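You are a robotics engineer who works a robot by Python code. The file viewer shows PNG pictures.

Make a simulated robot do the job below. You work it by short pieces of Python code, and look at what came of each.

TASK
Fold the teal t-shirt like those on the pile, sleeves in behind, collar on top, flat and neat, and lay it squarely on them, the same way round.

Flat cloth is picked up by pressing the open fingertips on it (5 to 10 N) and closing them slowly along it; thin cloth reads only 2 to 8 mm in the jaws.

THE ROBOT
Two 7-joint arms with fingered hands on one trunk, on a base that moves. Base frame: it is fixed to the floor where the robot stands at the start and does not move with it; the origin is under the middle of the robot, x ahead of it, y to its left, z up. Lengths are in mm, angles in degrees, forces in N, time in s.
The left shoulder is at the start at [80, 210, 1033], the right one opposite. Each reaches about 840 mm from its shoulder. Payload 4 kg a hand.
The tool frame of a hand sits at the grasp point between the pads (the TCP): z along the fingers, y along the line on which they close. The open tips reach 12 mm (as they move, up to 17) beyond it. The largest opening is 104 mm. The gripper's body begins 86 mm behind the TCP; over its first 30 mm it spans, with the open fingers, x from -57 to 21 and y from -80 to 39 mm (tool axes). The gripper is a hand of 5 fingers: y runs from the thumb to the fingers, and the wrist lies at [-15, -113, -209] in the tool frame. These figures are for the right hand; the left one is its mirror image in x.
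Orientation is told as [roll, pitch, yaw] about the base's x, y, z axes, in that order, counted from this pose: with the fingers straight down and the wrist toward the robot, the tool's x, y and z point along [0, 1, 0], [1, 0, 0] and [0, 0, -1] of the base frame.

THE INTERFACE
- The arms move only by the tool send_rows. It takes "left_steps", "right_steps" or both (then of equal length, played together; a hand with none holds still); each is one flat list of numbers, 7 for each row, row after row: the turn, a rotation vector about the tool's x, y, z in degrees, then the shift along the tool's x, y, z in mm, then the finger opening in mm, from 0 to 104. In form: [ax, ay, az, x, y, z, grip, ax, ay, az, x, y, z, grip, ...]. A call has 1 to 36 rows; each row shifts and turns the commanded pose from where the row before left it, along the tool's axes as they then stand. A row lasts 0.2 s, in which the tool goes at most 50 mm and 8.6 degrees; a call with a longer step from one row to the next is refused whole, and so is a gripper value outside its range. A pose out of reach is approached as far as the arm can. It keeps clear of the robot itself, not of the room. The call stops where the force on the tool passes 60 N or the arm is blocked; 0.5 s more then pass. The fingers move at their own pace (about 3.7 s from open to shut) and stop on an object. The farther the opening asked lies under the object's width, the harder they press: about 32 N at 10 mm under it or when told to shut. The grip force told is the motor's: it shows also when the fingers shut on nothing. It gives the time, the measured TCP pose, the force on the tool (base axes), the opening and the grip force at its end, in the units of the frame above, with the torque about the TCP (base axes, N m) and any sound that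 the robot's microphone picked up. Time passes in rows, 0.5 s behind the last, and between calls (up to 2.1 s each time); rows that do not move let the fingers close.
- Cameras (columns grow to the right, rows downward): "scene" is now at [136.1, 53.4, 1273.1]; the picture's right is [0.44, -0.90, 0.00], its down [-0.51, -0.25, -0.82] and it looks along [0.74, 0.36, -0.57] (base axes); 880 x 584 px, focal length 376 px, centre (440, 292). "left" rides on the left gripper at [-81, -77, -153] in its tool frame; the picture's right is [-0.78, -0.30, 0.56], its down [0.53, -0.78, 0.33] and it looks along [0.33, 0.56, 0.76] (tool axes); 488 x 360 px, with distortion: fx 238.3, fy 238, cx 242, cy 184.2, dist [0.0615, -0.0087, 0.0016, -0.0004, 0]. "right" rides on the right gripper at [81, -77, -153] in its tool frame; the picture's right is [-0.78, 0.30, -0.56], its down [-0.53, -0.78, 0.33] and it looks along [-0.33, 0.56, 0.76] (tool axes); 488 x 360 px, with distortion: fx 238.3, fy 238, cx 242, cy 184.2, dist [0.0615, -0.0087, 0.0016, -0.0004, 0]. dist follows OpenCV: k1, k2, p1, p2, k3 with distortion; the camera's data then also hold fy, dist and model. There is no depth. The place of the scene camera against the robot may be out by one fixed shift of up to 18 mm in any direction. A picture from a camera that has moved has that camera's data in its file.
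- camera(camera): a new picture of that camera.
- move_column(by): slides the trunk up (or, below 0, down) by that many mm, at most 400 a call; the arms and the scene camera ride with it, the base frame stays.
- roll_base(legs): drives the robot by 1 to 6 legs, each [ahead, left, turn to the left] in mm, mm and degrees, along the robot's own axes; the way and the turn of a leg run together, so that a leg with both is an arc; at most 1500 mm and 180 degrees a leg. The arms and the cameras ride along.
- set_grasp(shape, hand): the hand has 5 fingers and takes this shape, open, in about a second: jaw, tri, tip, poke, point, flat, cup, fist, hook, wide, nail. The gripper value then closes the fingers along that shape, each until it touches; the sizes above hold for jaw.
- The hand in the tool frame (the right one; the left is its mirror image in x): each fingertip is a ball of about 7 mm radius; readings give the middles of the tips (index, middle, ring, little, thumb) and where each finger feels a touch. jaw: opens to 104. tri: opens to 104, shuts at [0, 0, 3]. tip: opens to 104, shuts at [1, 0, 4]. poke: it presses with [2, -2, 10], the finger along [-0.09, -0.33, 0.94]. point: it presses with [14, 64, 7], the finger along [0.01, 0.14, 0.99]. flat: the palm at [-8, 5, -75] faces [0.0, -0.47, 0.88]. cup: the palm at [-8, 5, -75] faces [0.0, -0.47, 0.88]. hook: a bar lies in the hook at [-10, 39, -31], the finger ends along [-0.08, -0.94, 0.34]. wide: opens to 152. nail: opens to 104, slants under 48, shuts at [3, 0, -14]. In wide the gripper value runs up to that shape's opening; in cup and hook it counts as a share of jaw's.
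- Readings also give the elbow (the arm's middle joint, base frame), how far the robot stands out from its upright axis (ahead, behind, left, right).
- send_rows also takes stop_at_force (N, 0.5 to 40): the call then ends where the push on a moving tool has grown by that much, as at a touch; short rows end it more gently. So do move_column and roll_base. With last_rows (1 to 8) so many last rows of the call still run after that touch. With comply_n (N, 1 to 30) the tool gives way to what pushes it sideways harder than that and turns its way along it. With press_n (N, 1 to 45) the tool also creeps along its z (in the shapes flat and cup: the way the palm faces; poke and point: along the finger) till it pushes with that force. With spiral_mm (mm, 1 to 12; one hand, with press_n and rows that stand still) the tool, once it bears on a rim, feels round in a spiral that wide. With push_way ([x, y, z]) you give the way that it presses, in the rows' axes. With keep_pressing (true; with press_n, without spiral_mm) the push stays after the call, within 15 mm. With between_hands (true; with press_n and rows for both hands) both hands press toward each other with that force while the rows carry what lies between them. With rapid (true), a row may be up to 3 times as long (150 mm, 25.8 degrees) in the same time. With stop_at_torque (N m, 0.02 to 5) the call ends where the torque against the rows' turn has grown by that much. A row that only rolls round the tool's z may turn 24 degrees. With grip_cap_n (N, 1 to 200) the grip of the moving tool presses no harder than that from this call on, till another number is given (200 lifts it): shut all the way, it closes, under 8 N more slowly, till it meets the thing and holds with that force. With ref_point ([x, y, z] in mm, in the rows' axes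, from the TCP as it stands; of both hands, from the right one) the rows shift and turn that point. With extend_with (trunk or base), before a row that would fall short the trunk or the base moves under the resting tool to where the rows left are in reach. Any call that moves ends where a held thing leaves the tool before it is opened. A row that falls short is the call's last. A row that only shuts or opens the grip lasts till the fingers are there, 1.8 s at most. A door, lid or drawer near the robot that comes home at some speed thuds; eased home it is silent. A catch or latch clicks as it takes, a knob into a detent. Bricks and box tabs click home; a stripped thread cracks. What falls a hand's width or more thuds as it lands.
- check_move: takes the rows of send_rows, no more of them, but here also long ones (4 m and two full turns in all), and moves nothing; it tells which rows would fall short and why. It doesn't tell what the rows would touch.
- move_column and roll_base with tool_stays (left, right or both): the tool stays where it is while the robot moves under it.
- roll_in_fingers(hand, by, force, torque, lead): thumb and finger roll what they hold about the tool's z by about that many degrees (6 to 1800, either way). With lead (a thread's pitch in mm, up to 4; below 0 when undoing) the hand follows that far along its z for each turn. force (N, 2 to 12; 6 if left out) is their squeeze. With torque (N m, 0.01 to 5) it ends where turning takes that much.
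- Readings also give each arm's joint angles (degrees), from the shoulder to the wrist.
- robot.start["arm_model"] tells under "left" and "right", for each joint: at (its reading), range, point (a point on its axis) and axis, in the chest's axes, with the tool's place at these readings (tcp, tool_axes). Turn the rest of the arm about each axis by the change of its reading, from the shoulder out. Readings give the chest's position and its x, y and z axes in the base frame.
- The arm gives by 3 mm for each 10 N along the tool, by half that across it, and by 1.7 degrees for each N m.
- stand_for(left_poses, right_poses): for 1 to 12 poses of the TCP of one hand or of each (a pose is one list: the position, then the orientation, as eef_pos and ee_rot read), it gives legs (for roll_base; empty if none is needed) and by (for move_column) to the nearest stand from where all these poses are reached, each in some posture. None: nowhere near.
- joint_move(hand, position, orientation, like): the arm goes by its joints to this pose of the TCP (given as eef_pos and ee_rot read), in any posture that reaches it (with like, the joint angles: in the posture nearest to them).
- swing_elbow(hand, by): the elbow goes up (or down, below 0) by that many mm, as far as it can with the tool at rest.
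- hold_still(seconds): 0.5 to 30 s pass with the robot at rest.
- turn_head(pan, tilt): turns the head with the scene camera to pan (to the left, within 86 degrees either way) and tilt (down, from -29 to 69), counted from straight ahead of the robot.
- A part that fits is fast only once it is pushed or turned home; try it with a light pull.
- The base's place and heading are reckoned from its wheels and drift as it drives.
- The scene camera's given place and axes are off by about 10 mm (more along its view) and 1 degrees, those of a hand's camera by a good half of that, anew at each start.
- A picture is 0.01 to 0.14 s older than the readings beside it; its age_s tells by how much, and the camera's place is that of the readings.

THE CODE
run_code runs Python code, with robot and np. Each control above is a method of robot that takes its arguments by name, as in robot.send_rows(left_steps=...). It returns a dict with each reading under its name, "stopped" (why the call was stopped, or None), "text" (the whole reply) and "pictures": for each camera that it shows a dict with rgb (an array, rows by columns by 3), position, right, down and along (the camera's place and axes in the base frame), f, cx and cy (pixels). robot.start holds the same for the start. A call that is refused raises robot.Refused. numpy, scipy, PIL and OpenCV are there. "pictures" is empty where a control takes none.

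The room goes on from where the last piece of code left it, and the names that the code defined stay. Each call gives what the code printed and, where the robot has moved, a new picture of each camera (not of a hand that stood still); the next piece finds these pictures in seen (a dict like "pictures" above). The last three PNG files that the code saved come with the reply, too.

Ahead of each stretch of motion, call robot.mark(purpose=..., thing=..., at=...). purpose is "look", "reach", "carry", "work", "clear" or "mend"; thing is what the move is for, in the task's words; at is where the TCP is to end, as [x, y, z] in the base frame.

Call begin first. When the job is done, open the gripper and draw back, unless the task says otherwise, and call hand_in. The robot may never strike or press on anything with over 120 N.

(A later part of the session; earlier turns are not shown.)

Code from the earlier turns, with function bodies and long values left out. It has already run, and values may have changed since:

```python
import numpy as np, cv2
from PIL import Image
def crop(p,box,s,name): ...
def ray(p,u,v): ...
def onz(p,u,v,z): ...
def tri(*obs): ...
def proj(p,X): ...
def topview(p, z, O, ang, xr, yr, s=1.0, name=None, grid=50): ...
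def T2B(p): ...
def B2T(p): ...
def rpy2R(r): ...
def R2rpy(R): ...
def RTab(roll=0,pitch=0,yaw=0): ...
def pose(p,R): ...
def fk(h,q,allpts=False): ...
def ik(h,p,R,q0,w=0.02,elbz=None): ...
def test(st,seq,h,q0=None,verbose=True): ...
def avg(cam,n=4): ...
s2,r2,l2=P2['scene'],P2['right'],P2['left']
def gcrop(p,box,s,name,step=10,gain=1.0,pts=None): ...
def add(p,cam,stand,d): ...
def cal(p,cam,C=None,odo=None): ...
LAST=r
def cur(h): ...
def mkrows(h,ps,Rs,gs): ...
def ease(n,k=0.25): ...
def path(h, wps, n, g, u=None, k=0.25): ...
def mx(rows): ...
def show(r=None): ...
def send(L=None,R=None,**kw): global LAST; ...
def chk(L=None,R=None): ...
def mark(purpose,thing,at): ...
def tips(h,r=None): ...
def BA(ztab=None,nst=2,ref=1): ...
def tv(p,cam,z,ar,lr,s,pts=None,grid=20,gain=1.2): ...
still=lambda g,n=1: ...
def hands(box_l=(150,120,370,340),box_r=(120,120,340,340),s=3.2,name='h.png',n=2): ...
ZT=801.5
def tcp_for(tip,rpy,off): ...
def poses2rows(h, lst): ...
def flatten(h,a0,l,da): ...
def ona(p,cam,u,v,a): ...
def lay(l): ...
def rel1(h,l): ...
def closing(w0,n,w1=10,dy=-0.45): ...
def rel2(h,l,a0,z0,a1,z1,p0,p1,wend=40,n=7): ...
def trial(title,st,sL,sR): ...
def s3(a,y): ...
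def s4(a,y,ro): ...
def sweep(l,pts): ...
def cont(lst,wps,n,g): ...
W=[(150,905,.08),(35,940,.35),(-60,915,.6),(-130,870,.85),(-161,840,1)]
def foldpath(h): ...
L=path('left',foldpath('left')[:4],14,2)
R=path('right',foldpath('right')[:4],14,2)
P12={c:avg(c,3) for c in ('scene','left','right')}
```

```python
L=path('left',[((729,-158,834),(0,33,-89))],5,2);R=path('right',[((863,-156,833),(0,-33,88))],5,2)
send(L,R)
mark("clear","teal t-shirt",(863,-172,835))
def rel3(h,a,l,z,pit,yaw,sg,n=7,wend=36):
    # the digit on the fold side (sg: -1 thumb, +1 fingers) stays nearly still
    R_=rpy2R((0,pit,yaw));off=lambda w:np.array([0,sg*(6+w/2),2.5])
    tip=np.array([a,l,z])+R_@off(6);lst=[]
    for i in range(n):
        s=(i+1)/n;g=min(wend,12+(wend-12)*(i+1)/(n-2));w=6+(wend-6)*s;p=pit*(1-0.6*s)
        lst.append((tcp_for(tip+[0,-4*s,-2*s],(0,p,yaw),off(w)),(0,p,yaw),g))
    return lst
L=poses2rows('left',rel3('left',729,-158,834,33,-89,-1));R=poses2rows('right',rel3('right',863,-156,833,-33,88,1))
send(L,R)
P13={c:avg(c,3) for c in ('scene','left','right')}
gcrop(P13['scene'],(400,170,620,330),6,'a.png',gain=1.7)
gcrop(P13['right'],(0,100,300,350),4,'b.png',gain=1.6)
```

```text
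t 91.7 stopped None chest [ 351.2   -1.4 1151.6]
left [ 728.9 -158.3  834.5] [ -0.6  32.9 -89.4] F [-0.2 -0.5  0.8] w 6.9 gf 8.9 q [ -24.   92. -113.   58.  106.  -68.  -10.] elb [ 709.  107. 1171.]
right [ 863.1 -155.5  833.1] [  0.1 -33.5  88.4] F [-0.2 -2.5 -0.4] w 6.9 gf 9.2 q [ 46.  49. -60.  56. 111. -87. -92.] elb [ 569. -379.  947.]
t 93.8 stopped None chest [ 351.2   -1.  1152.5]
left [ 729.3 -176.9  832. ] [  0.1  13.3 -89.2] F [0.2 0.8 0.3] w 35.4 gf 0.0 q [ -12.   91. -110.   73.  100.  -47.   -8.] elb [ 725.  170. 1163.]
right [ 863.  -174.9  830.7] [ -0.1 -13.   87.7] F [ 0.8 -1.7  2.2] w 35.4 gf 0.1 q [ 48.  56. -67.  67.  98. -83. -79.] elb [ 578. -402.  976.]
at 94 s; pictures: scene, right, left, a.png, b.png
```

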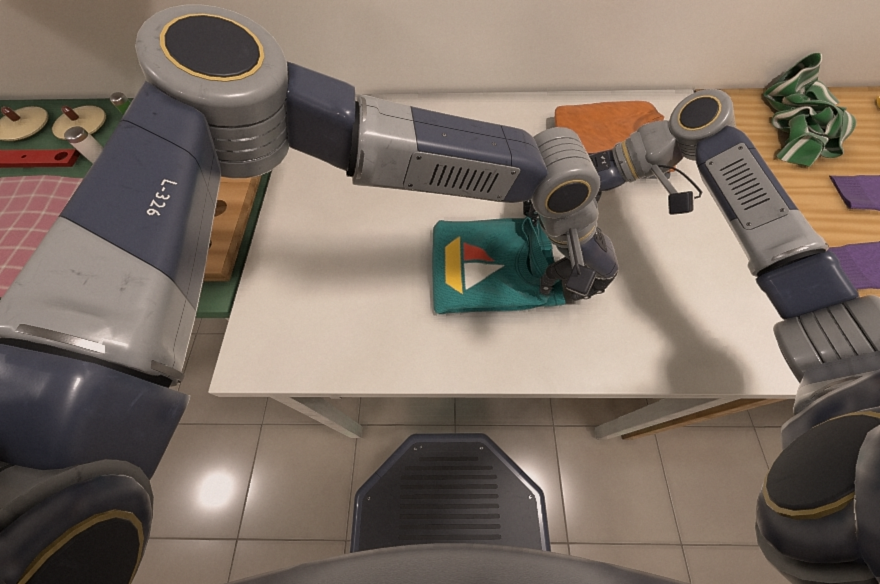

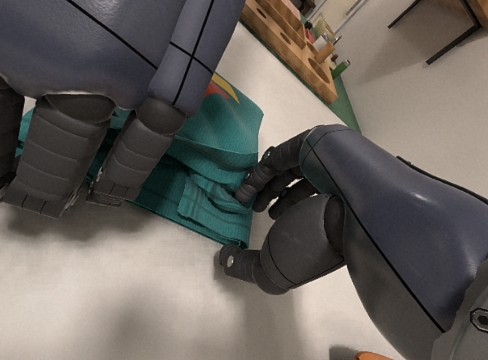

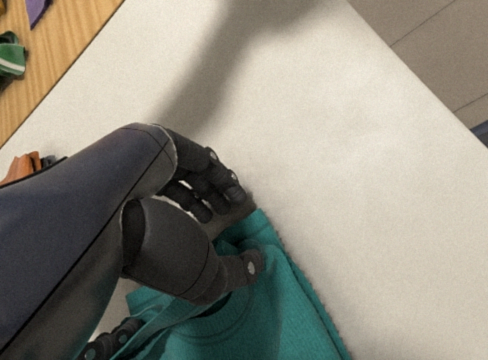

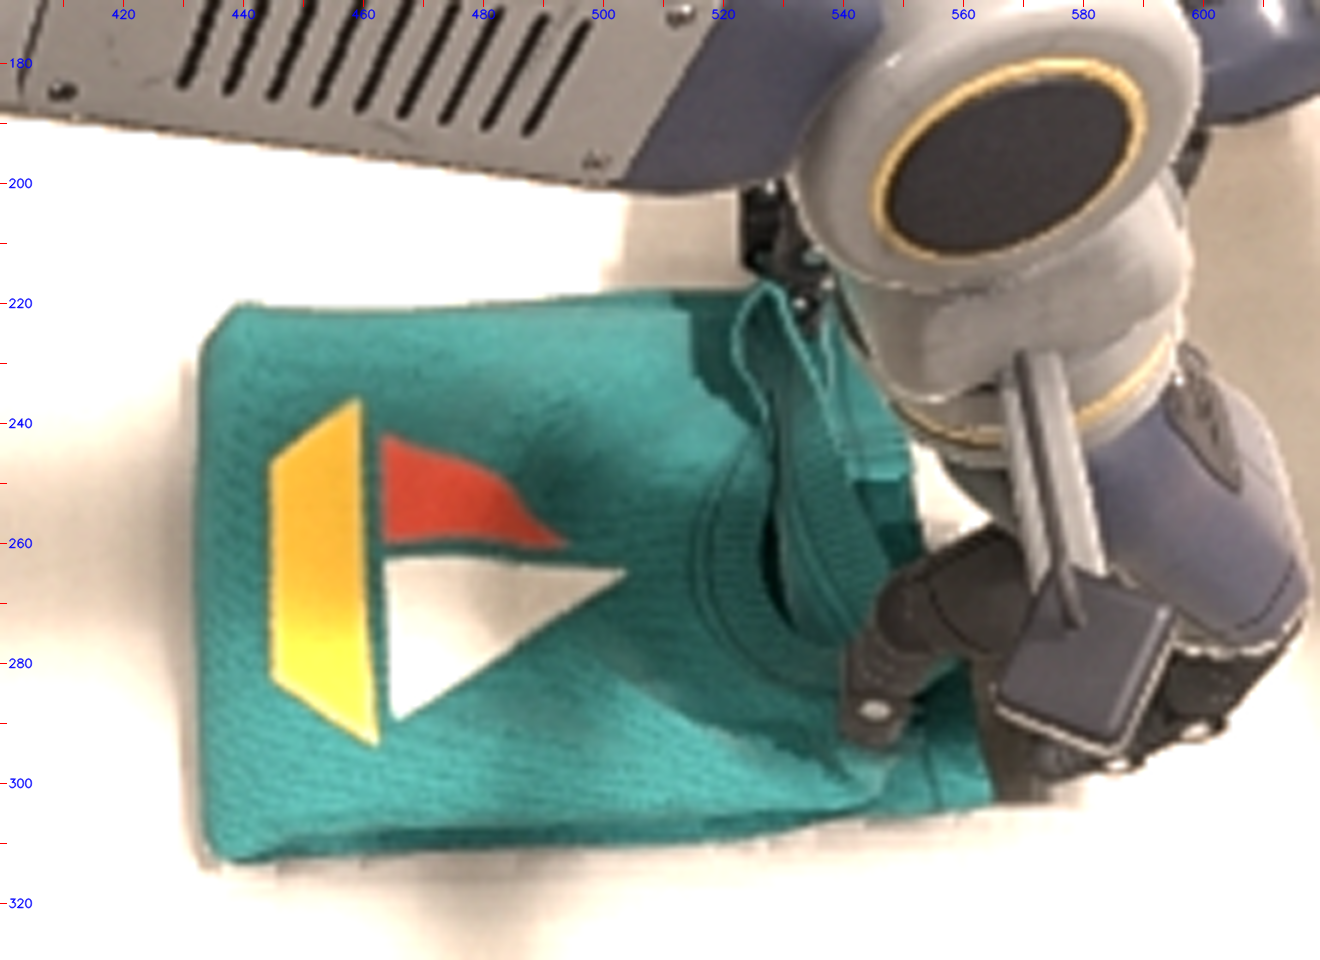

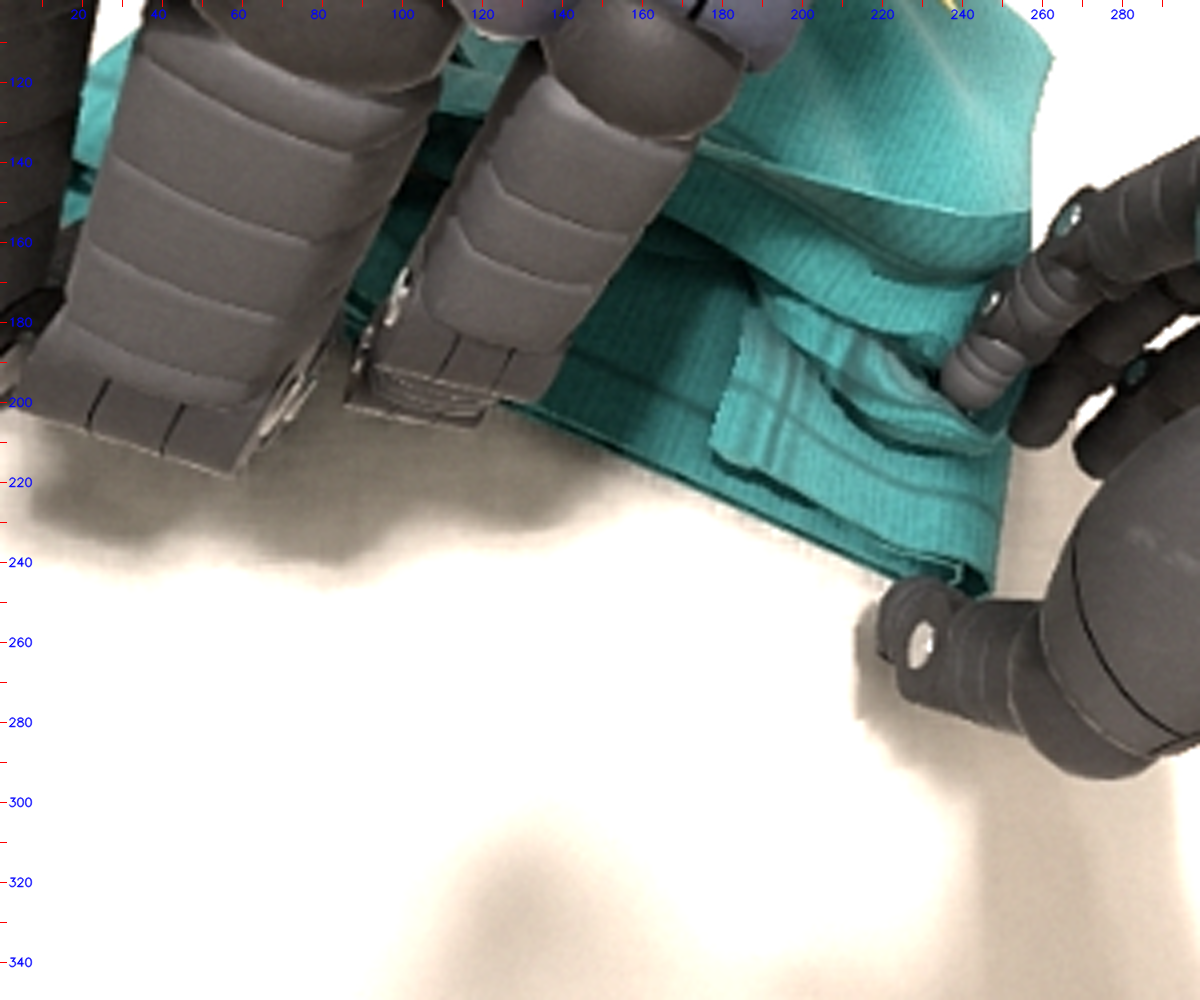

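```python
L=path('left',[((730,-205,830),(0,8,-89)),((730,-228,838),(0,4,-88)),((730,-232,885),(0,0,-86))],8,41)
R=path('right',[((863,-205,831),(0,-8,88)),((863,-228,840),(0,-4,87)),((863,-232,885),(0,0,85))],8,41)
chk(L,R)
mark("clear","teal t-shirt",(863,-232,885))
send(L,R)
P14={c:avg(c,4) for c in ('scene','left','right')}
gcrop(P14['scene'],(400,190,620,330),6.5,'a.png',gain=1.7)
gcrop(P14['right'],(0,40,300,300),4,'b.png',gain=1.6)
```

```text
L max (np.float64(16.8), np.float64(2.9))
R max (np.float64(17.7), np.float64(2.6))
every row is in reach
left fingertips at the last pose, as now bent (base frame): [[769.0, 30.0, 880.0], [785.0, 37.0, 881.0], [799.0, 44.0, 885.0], [814.0, 49.0, 897.0], [752.0, 78.0, 881.0]]
right fingertips at the last pose, as now bent (base frame): [[874.0, 125.0, 881.0], [891.0, 130.0, 881.0], [907.0, 136.0, 885.0], [921.0, 141.0, 897.0], [895.0, 79.0, 882.0]]
t 96.1 stopped None chest [ 351.2   -1.4 1150.7]
left [ 730.2 -232.1  885.2] [  0.1   0.  -85.9] F [ 0.7 -1.2 -1.9] w 41.4 gf 0.1 q [ -11.   93. -106.   75.   99.  -38.   -2.] elb [ 724.  173. 1174.]
right [ 862.9 -232.   884.6] [-0.1 -0.3 85.3] F [-0.3 -1.5 -0.6] w 40.5 gf 0.0 q [ 51.  66. -67.  72.  95. -89. -68.] elb [ 586. -430. 1022.]
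at 96 s; pictures: scene, right, left, a.png, b.png
```

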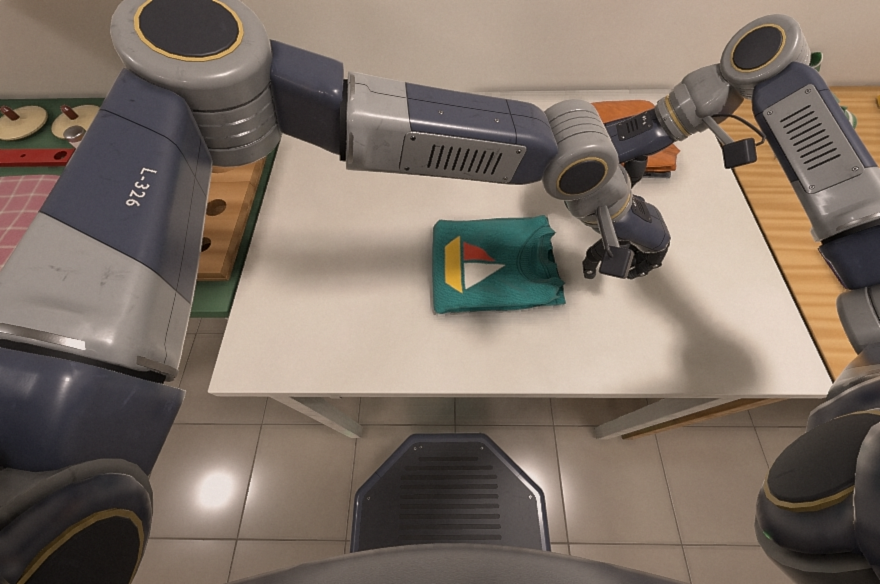

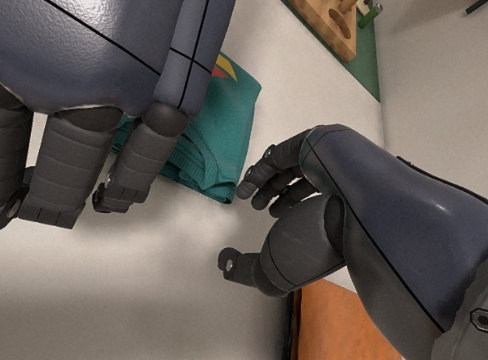

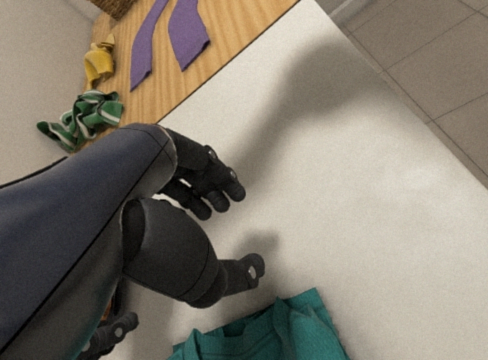

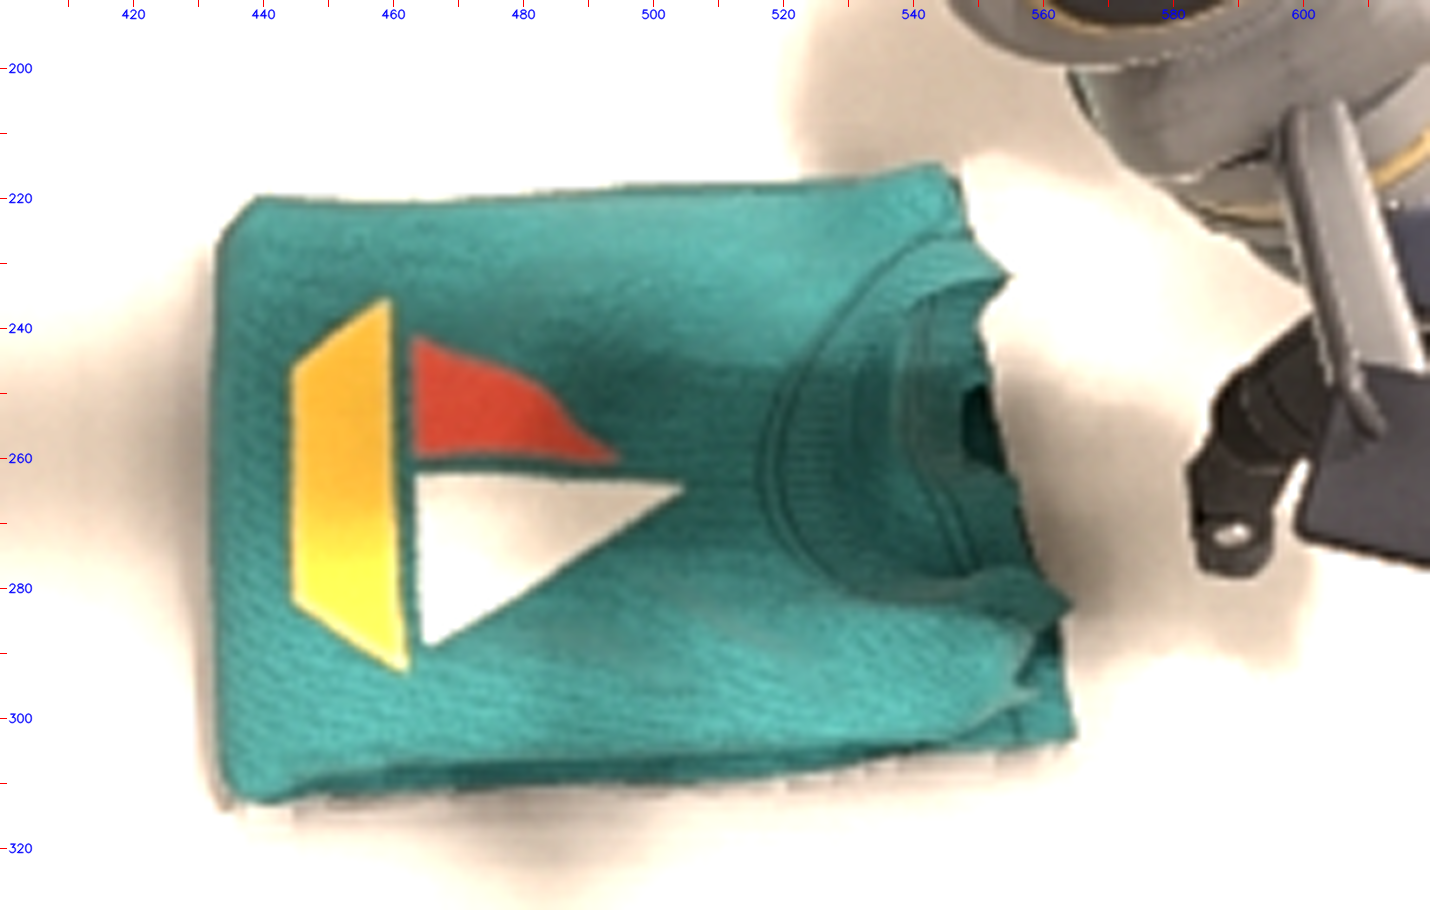

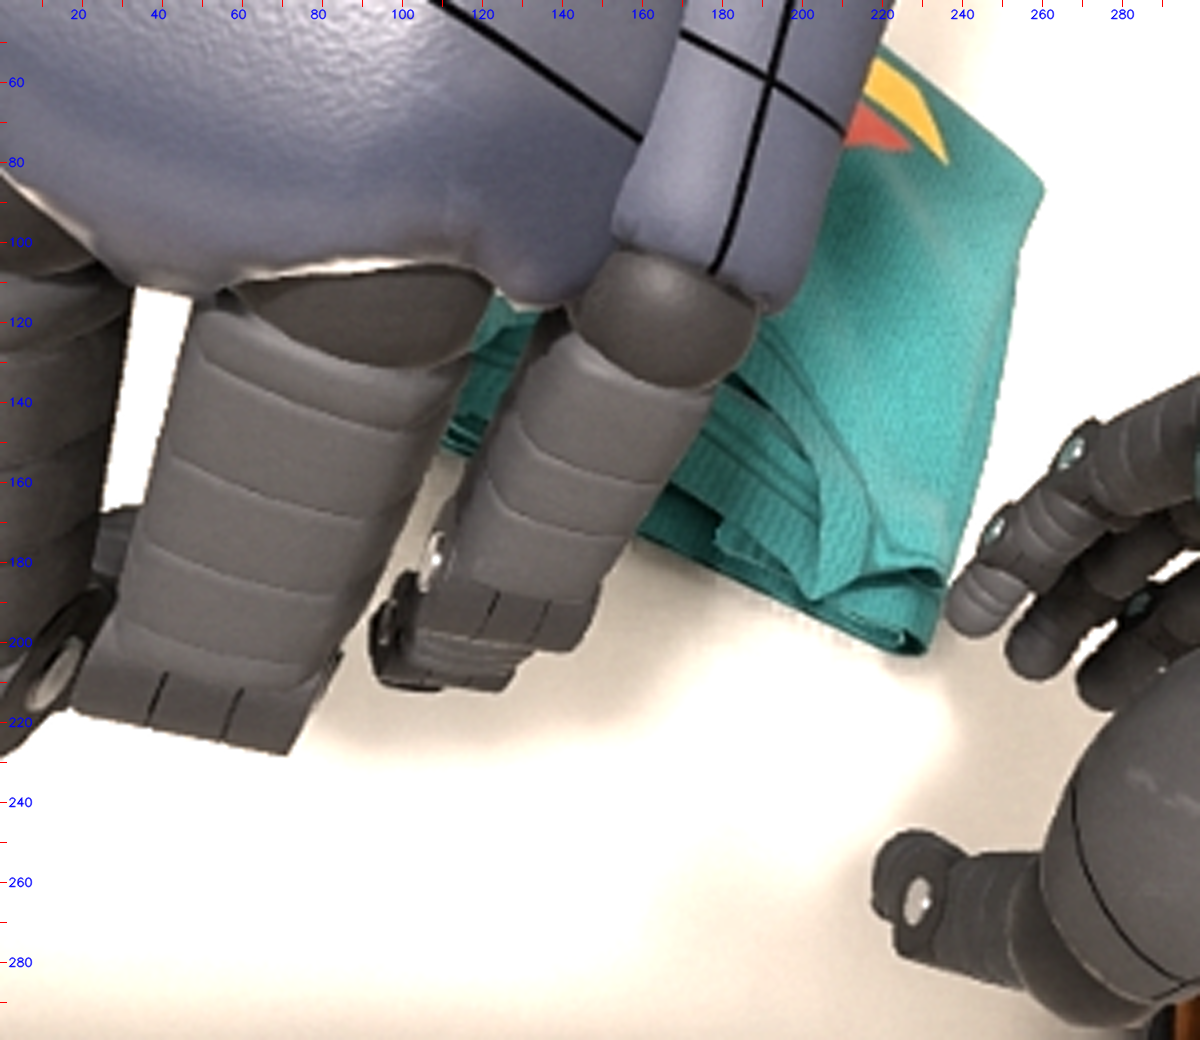

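```python
Image.fromarray(tv(P14['scene'],'scene',ZT+14,(680,920),(-220,60),4.5,grid=20,gain=1.6)).save('b.png')
gcrop(P14['left'],(150,260,370,360),6,'a.png',gain=2)
cs,cr,cl=cal(P14['scene'],'scene'),cal(P14['right'],'right'),cal(P14['left'],'left')
def T3(*o): x,e=tri(*o);return B2T(x),e
print('hull far',T3((cs,459.2,235.3),(cr,236.5,80.5)))
print('red',T3((cs,462.8,241),(cr,227.3,76.5)))
print('collar far',T3((cs,555,232),(cr,203.5,189.5)))
print('far fold corner',T3((cs,439,219.7),(cr,260.5,86.5)))
print('far shoulder',T3((cs,544,214.7),(cr,235.5,183)))
```

```text
hull far (array([831.1, -23.7, 835.5]), [0.1, 0.1])
red (array([818.3, -29.4, 836.2]), [0.5, 0.5])
collar far (array([ 843.7, -187.2,  823.1]), [0.1, 0.1])
far fold corner (array([870.1,  10. , 828.6]), [0.3, 0.3])
far shoulder (array([ 870.8, -169.2,  836.2]), [0.1, 0.1])
at 96 s; pictures: b.png, a.png
```

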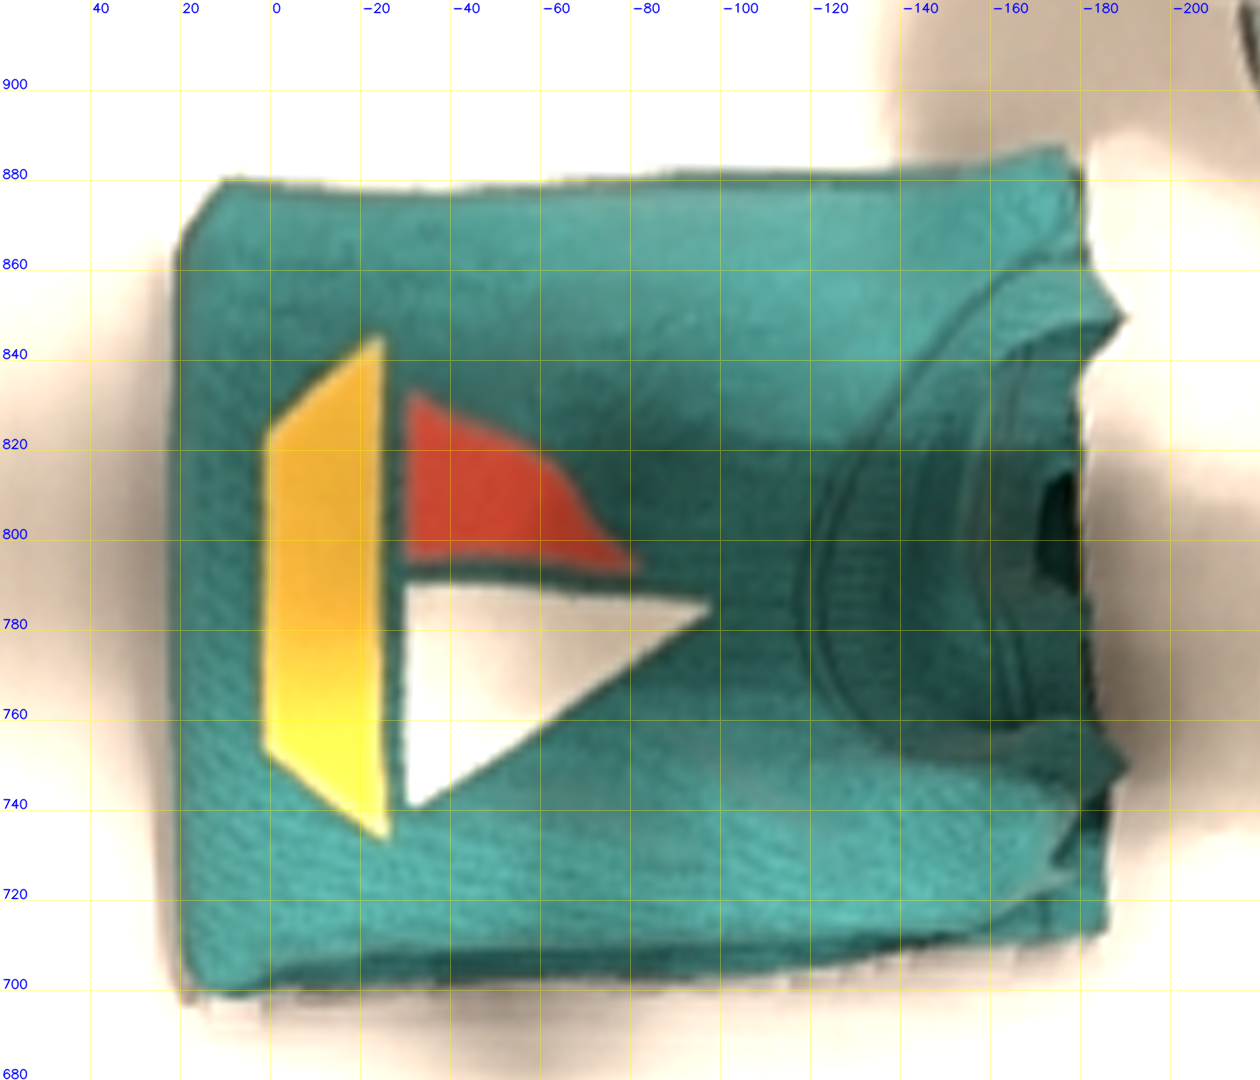

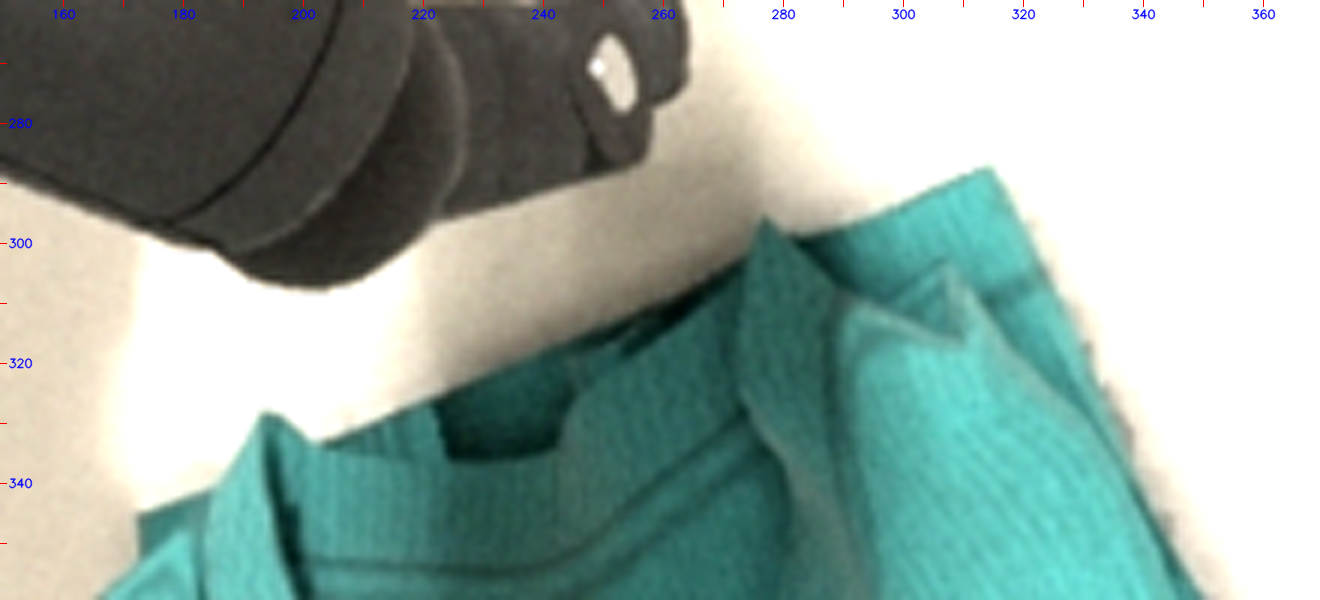

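```python
c2s,c2r=cal(s2,'scene'),cal(r2,'right')
print('pile near fold',T3((c2s,572,168.5),(c2r,139.8,137)),'far fold',T3((c2s,558,106.5),(c2r,175.5,88.3)),'collar front',T3((c2s,634,126),(c2r,211,151)))
a=tv(s2,'scene',836,(940,1200),(-480,-190),2.6,gain=1);b=tv(r2,'right',836,(940,1200),(-480,-190),2.6,gain=1)
Image.fromarray(np.hstack([a,b])).save('a.png')
qLc=np.array(LAST['left_joint angles']);qRc=np.array(LAST['right_joint angles'])
def s4(a,y,ro,sg): return [('hang',(a,-470,1065),(ro,0,y)),('mid',(a,-365,960),(ro,sg*12,y)),('end',(a,-258,868),(ro,sg*25,y))]
for st in [(415,-200,1152),(415,-160,1152)]:
    trial('Y',st,s4(1004,-82,15,-1),s4(1134,82,-15,1))
```

```text
pile near fold (array([ 976.9, -232.6,  837.5]), [0.5, 0.5]) far fold (array([1139.9, -229.6,  844.4]), [0.2, 0.2]) collar front (array([1051.1, -363.2,  854.4]), [12.2, 12.2])
Y (415, -200, 1152)
l hang       err   0.9  0.1 q [-37. 102. -94.   4. 111. -64. -48.] elb [ 739. -153. 1214.] wr [ 948. -362. 1271.]
l mid        err   0.0  0.0 q [  2.  91. -95.  58. 107. -37. -37.] elb [ 792.   41. 1158.] wr [ 943. -218. 1138.]
l end        err   0.0  0.0 q [ 25.  65. -85.  68. 112. -32. -69.] elb [ 731.  141. 1026.] wr [ 938.  -75. 1007.]
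r hang       err  13.5  2.0 q [ 18. 100. -61.   4. 100. -89. -97.] elb [ 771. -518. 1195.] wr [1058. -571. 1267.]
r mid        err   0.0  0.0 q [  7.  91. -69.  11.  92. -78. -86.] elb [ 789. -465. 1151.] wr [1085. -427. 1185.]
r end        err  12.8  1.9 q [-12.  85. -77.   4.  84. -68. -76.] elb [ 789. -372. 1120.] wr [1073. -273. 1102.]
Y (415, -160, 1152)
l hang       err  17.3  2.5 q [-40. 101. -96.   4. 110. -61. -45.] elb [ 731. -126. 1211.] wr [ 929. -346. 1263.]
l mid        err   0.0  0.0 q [ -5.  91. -96.  51. 108. -36. -37.] elb [ 794.   42. 1160.] wr [ 943. -218. 1138.]
l end        err   0.0  0.0 q [ 19.  67. -86.  65. 111. -29. -65.] elb [ 747.  155. 1034.] wr [ 938.  -75. 1007.]
r hang       err  20.7  3.1 q [  21.  100.  -61.    4.  100.  -90. -100.] elb [ 764. -495. 1194.] wr [1047. -566. 1265.]
r mid        err   0.0  0.0 q [  9.  92. -69.   8.  93. -80. -91.] elb [ 786. -438. 1153.] wr [1085. -427. 1185.]
r end        err   7.7  1.1 q [ -8.  85. -77.   4.  85. -69. -80.] elb [ 791. -350. 1120.] wr [1080. -270. 1102.]
at 96 s; pictures: a.png
```

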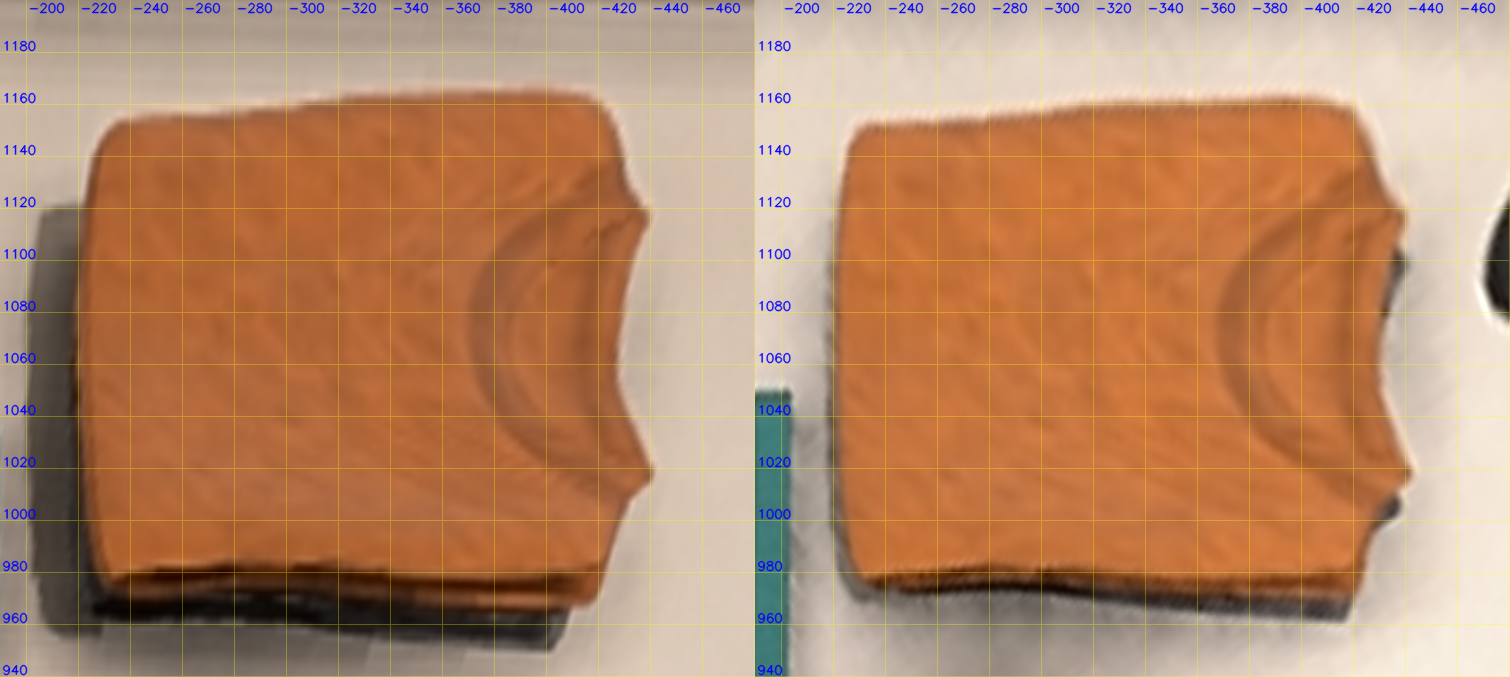

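```python
def s4(a,y,ro,sg): return [('hang',(a,-462,1040),(ro,0,y)),('mid',(a,-365,950),(ro,sg*10,y)),('end',(a,-258,868),(ro,sg*20,y))]
for st in [(430,-200,1152)]:
    trial('Y',st,s4(999,-82,18,-1),s4(1129,82,-18,1))
L=path('left',[((727,-120,895),(0,-3,-86)),((722,-10,880),(0,-7,-86)),((721,8,860),(0,-7,-86))],9,50)
R=path('right',[((858,-120,895),(0,2,85)),((853,-10,880),(0,5,85)),((852,8,860),(0,5,85))],9,50)
chk(L,R)
```

```text
Y (430, -200, 1152)
l hang       err   0.0  0.0 q [-25. 102. -98.  31. 106. -56. -33.] elb [ 782.  -98. 1217.] wr [ 933. -357. 1244.]
l mid        err   0.0  0.0 q [   3.   93. -100.   66.  100.  -32.  -26.] elb [ 806.   44. 1175.] wr [ 929. -226. 1131.]
l end        err   0.0  0.0 q [ 27.  72. -96.  76. 103. -25. -54.] elb [ 755.  154. 1064.] wr [ 925.  -90. 1021.]
r hang       err   0.0  0.0 q [ 24.  94. -60.  20.  99. -86. -91.] elb [ 774. -552. 1163.] wr [1063. -567. 1244.]
r mid        err   0.0  0.0 q [ 18.  85. -68.  34.  90. -74. -77.] elb [ 786. -523. 1120.] wr [1069. -434. 1170.]
r end        err   0.0  0.0 q [ -2.  82. -76.  22.  82. -66. -70.] elb [ 805. -422. 1105.] wr [1074. -288. 1098.]
L max (np.float64(37.3), np.float64(1.3))
R max (np.float64(37.3), np.float64(1.0))
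every row is in reach
left fingertips at the last pose, as now bent (base frame): [[673.0, 246.0, 858.0], [688.0, 254.0, 858.0], [703.0, 261.0, 862.0], [717.0, 268.0, 875.0], [654.0, 299.0, 852.0]]
right fingertips at the last pose, as now bent (base frame): [[776.0, 347.0, 853.0], [792.0, 351.0, 853.0], [808.0, 357.0, 856.0], [822.0, 364.0, 868.0], [797.0, 295.0, 859.0]]
at 96 s; pictures: scene
```

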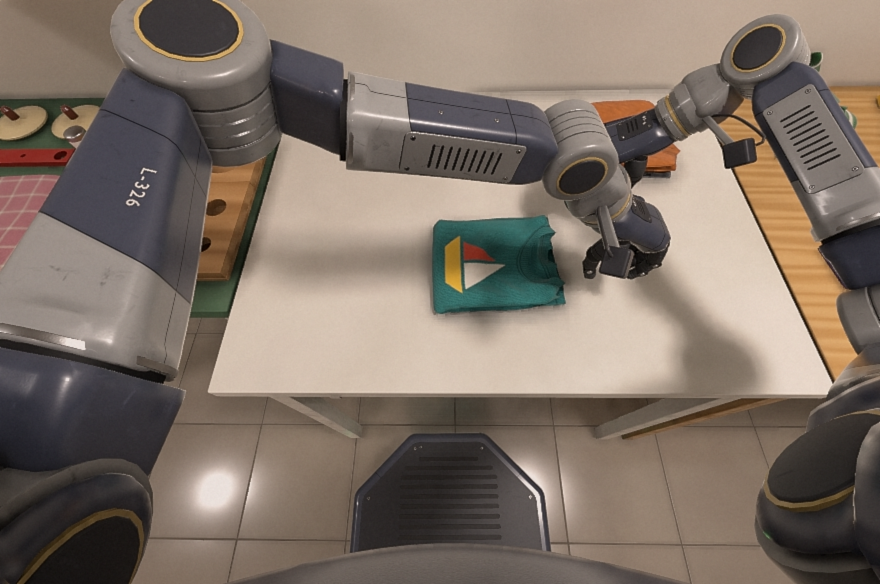

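```python
L=path('left',[((726,-120,895),(2,-3,-86)),((720,-10,880),(6,-7,-86)),((719,8,862),(8,-7,-86))],9,50)
R=path('right',[((857,-120,895),(-2,2,85)),((851,-10,880),(-6,5,85)),((850,8,862),(-8,5,85))],9,50)
mark("reach","teal t-shirt",(850,8,817))
send(L,R)
P15={c:avg(c,3) for c in ('scene','left','right')}
a=tv(P15['left'],'left',ZT+15,(670,900),(-100,70),4,[B2T(t) for t in tips('left')],gain=1.7);b=tv(P15['right'],'right',ZT+15,(670,900),(-100,70),4,[B2T(t) for t in tips('right')],gain=1.4)
Image.fromarray(np.hstack([a,b])).save('a.png')
gcrop(P15['left'],(100,40,340,360),3.5,'b.png',gain=1.8)
```

```text
t 99.1 stopped None chest [ 351.     0.4 1151.9]
left [718.8   8.8 861. ] [  8.   -7.2 -86. ] F [-1.5 -0.7  1.5] w 48.3 gf 0.1 q [  40.   94. -116.  115.   84.  -20.  -14.] elb [ 645.  416. 1181.]
right [850.8   6.9 861.5] [-7.8  5.5 84.8] F [-0.2 -1.3  1.7] w 48.8 gf 0.0 q [ 24.  66. -76.  83.  74. -69. -34.] elb [ 669. -335. 1024.]
at 99 s; pictures: scene, right, left, a.png, b.png
```

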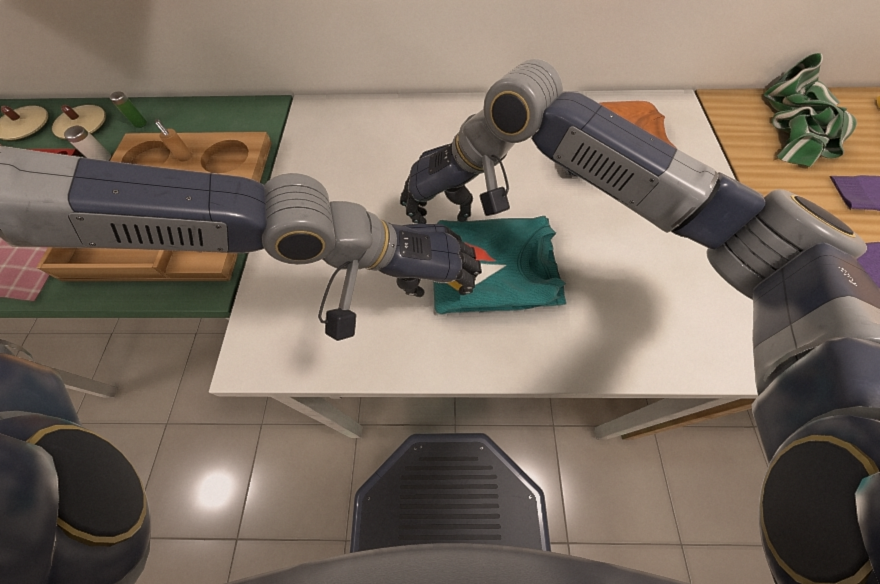

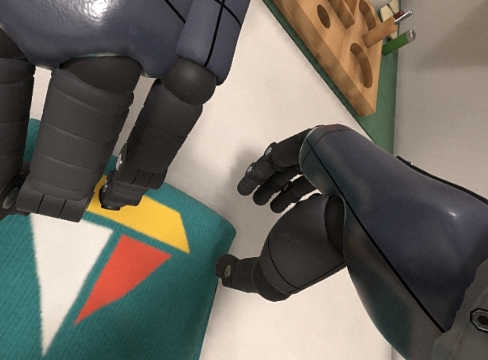

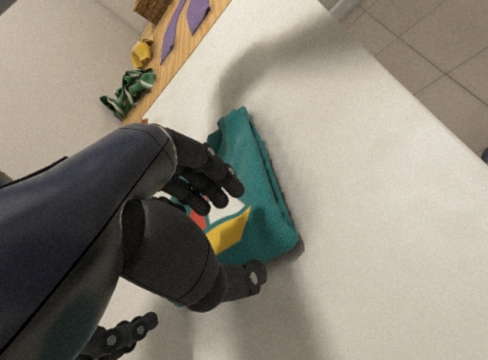

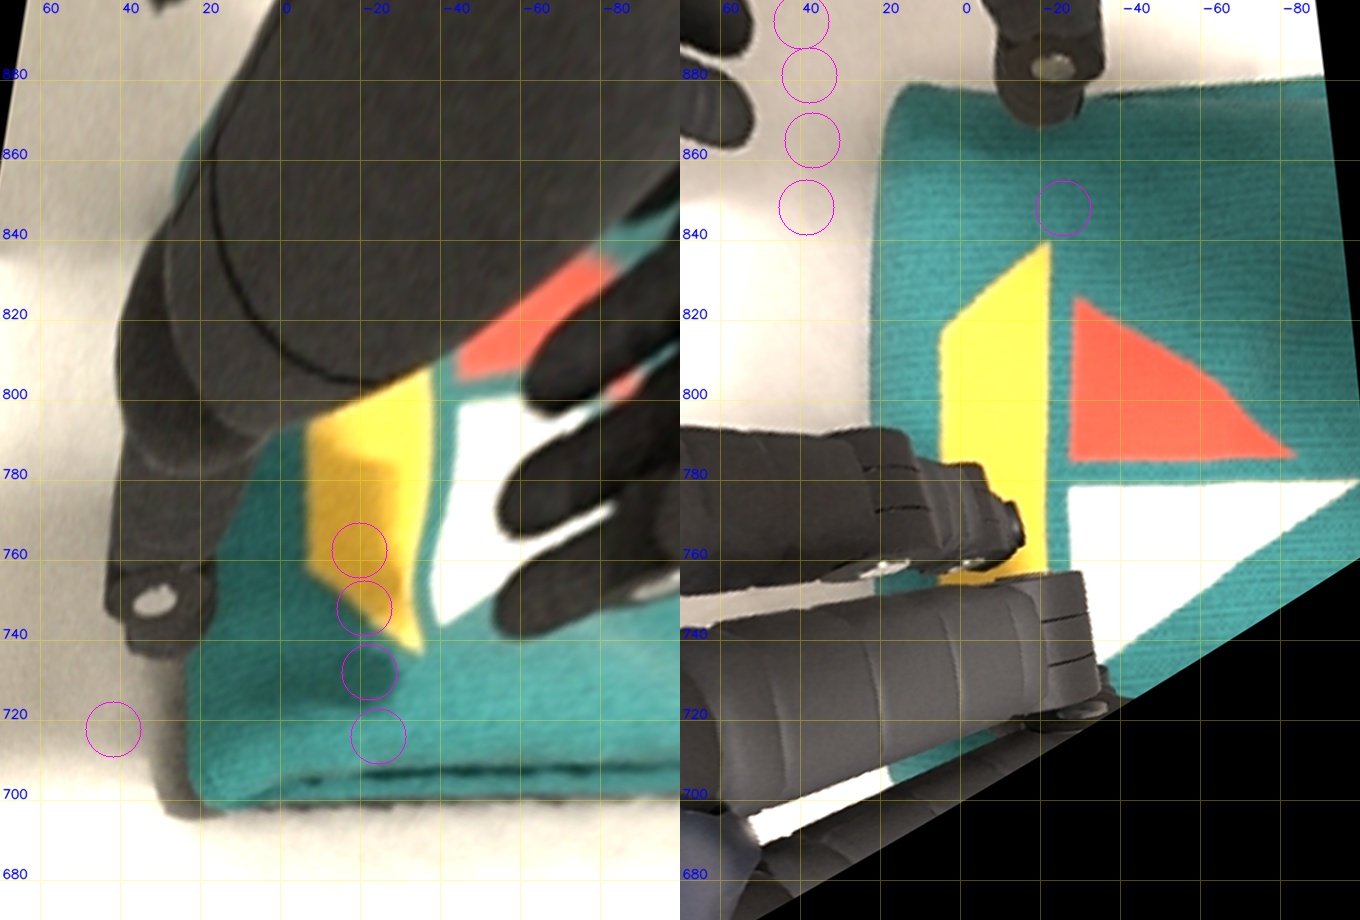

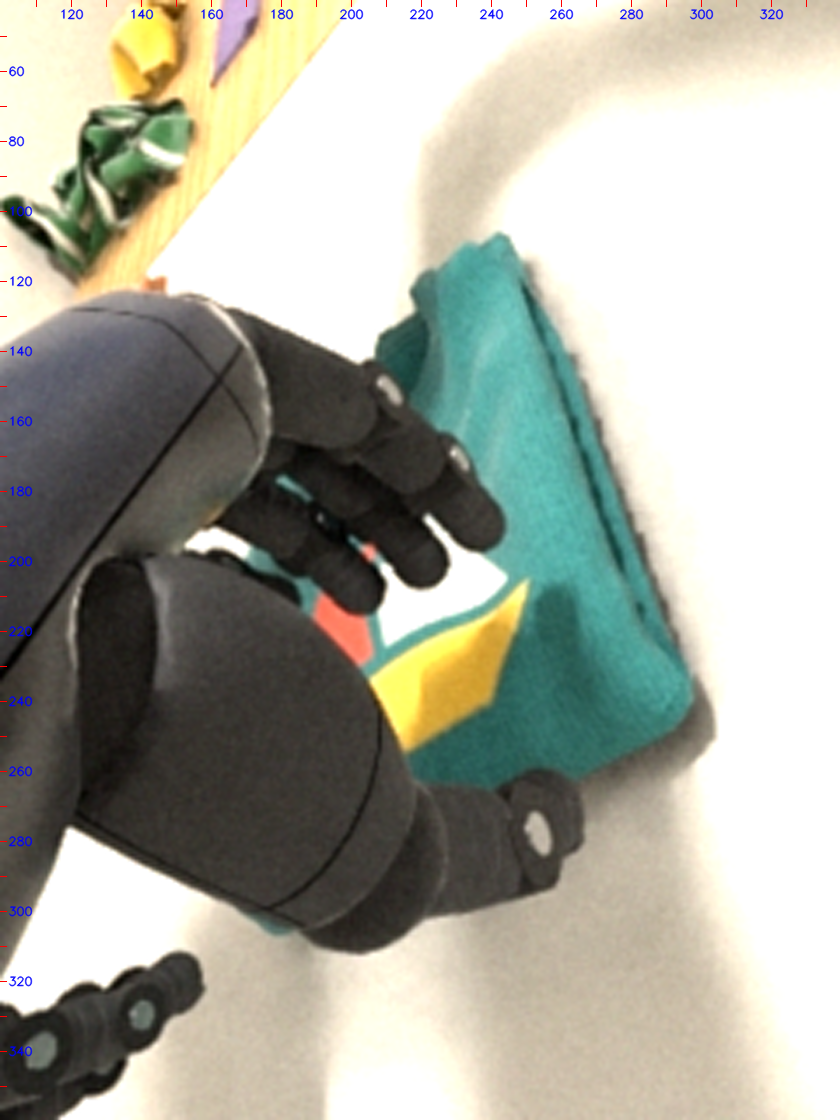

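```python
L=path('left',[((719,8,822),(8,-7,-86))],5,50);R=path('right',[((852,7,822),(-8,5,85))],5,50)
send(L,R)
mark("carry","teal t-shirt",(852,-8,816))
L=still(50,4)+closing(50,8,w1=18,dy=0.5)+still(18,1);R=still(50,4)+closing(50,8,w1=18,dy=-0.55)+still(18,1)
send(L,R,press_n=5,grip_cap_n=10)
print(LAST['left_fingertips'],LAST['right_fingertips'])
hands(box_l=(150,130,350,330),box_r=(130,130,330,330),s=3.8)
```

```text
t 100.6 stopped None chest [ 350.9    0.5 1151.5]
left [719.1   7.8 822.1] [  8.   -6.8 -86. ] F [ 1.1  0.3 -0.8] w 48.3 gf 0.0 q [  38.   88. -121.  111.   75.  -18.  -10.] elb [ 653.  410. 1152.]
right [851.5   7.3 821.9] [-8.1  4.9 84.9] F [ 0.5 -1.2  0.7] w 48.8 gf 0.1 q [ 24.  62. -80.  81.  72. -64. -37.] elb [ 660. -335. 1007.]
t 104.0 stopped None chest [ 350.1    0.4 1151.5]
left [721.4 -10.1 815.8] [  8.1  -7.  -86.1] F [0.3 1.5 5.3] w 19.6 gf 9.3 q [  36.   85. -119.  109.   70.  -20.   -6.] elb [ 660.  399. 1133.]
right [850.8 -10.8 815.9] [-8.1  4.9 84.9] F [-0.2 -1.2  5.3] w 20.7 gf 9.8 q [ 27.  61. -80.  82.  73. -64. -40.] elb [ 650. -346. 1001.]
[[-5.6, 14.1, 3.1], [10.4, 15.5, 3.7], [27.1, 14.4, 0.1], [41.3, 16.1, -11.9], [-0.7, -10.4, 1.2]] [[6.1, 14.6, 3.2], [-11.3, 16.8, 2.4], [-27.8, 13.9, 0.5], [-42.7, 14.4, -12.0], [1.4, -8.2, 0.5]]
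at 104 s; pictures: scene, right, left, h.png
```

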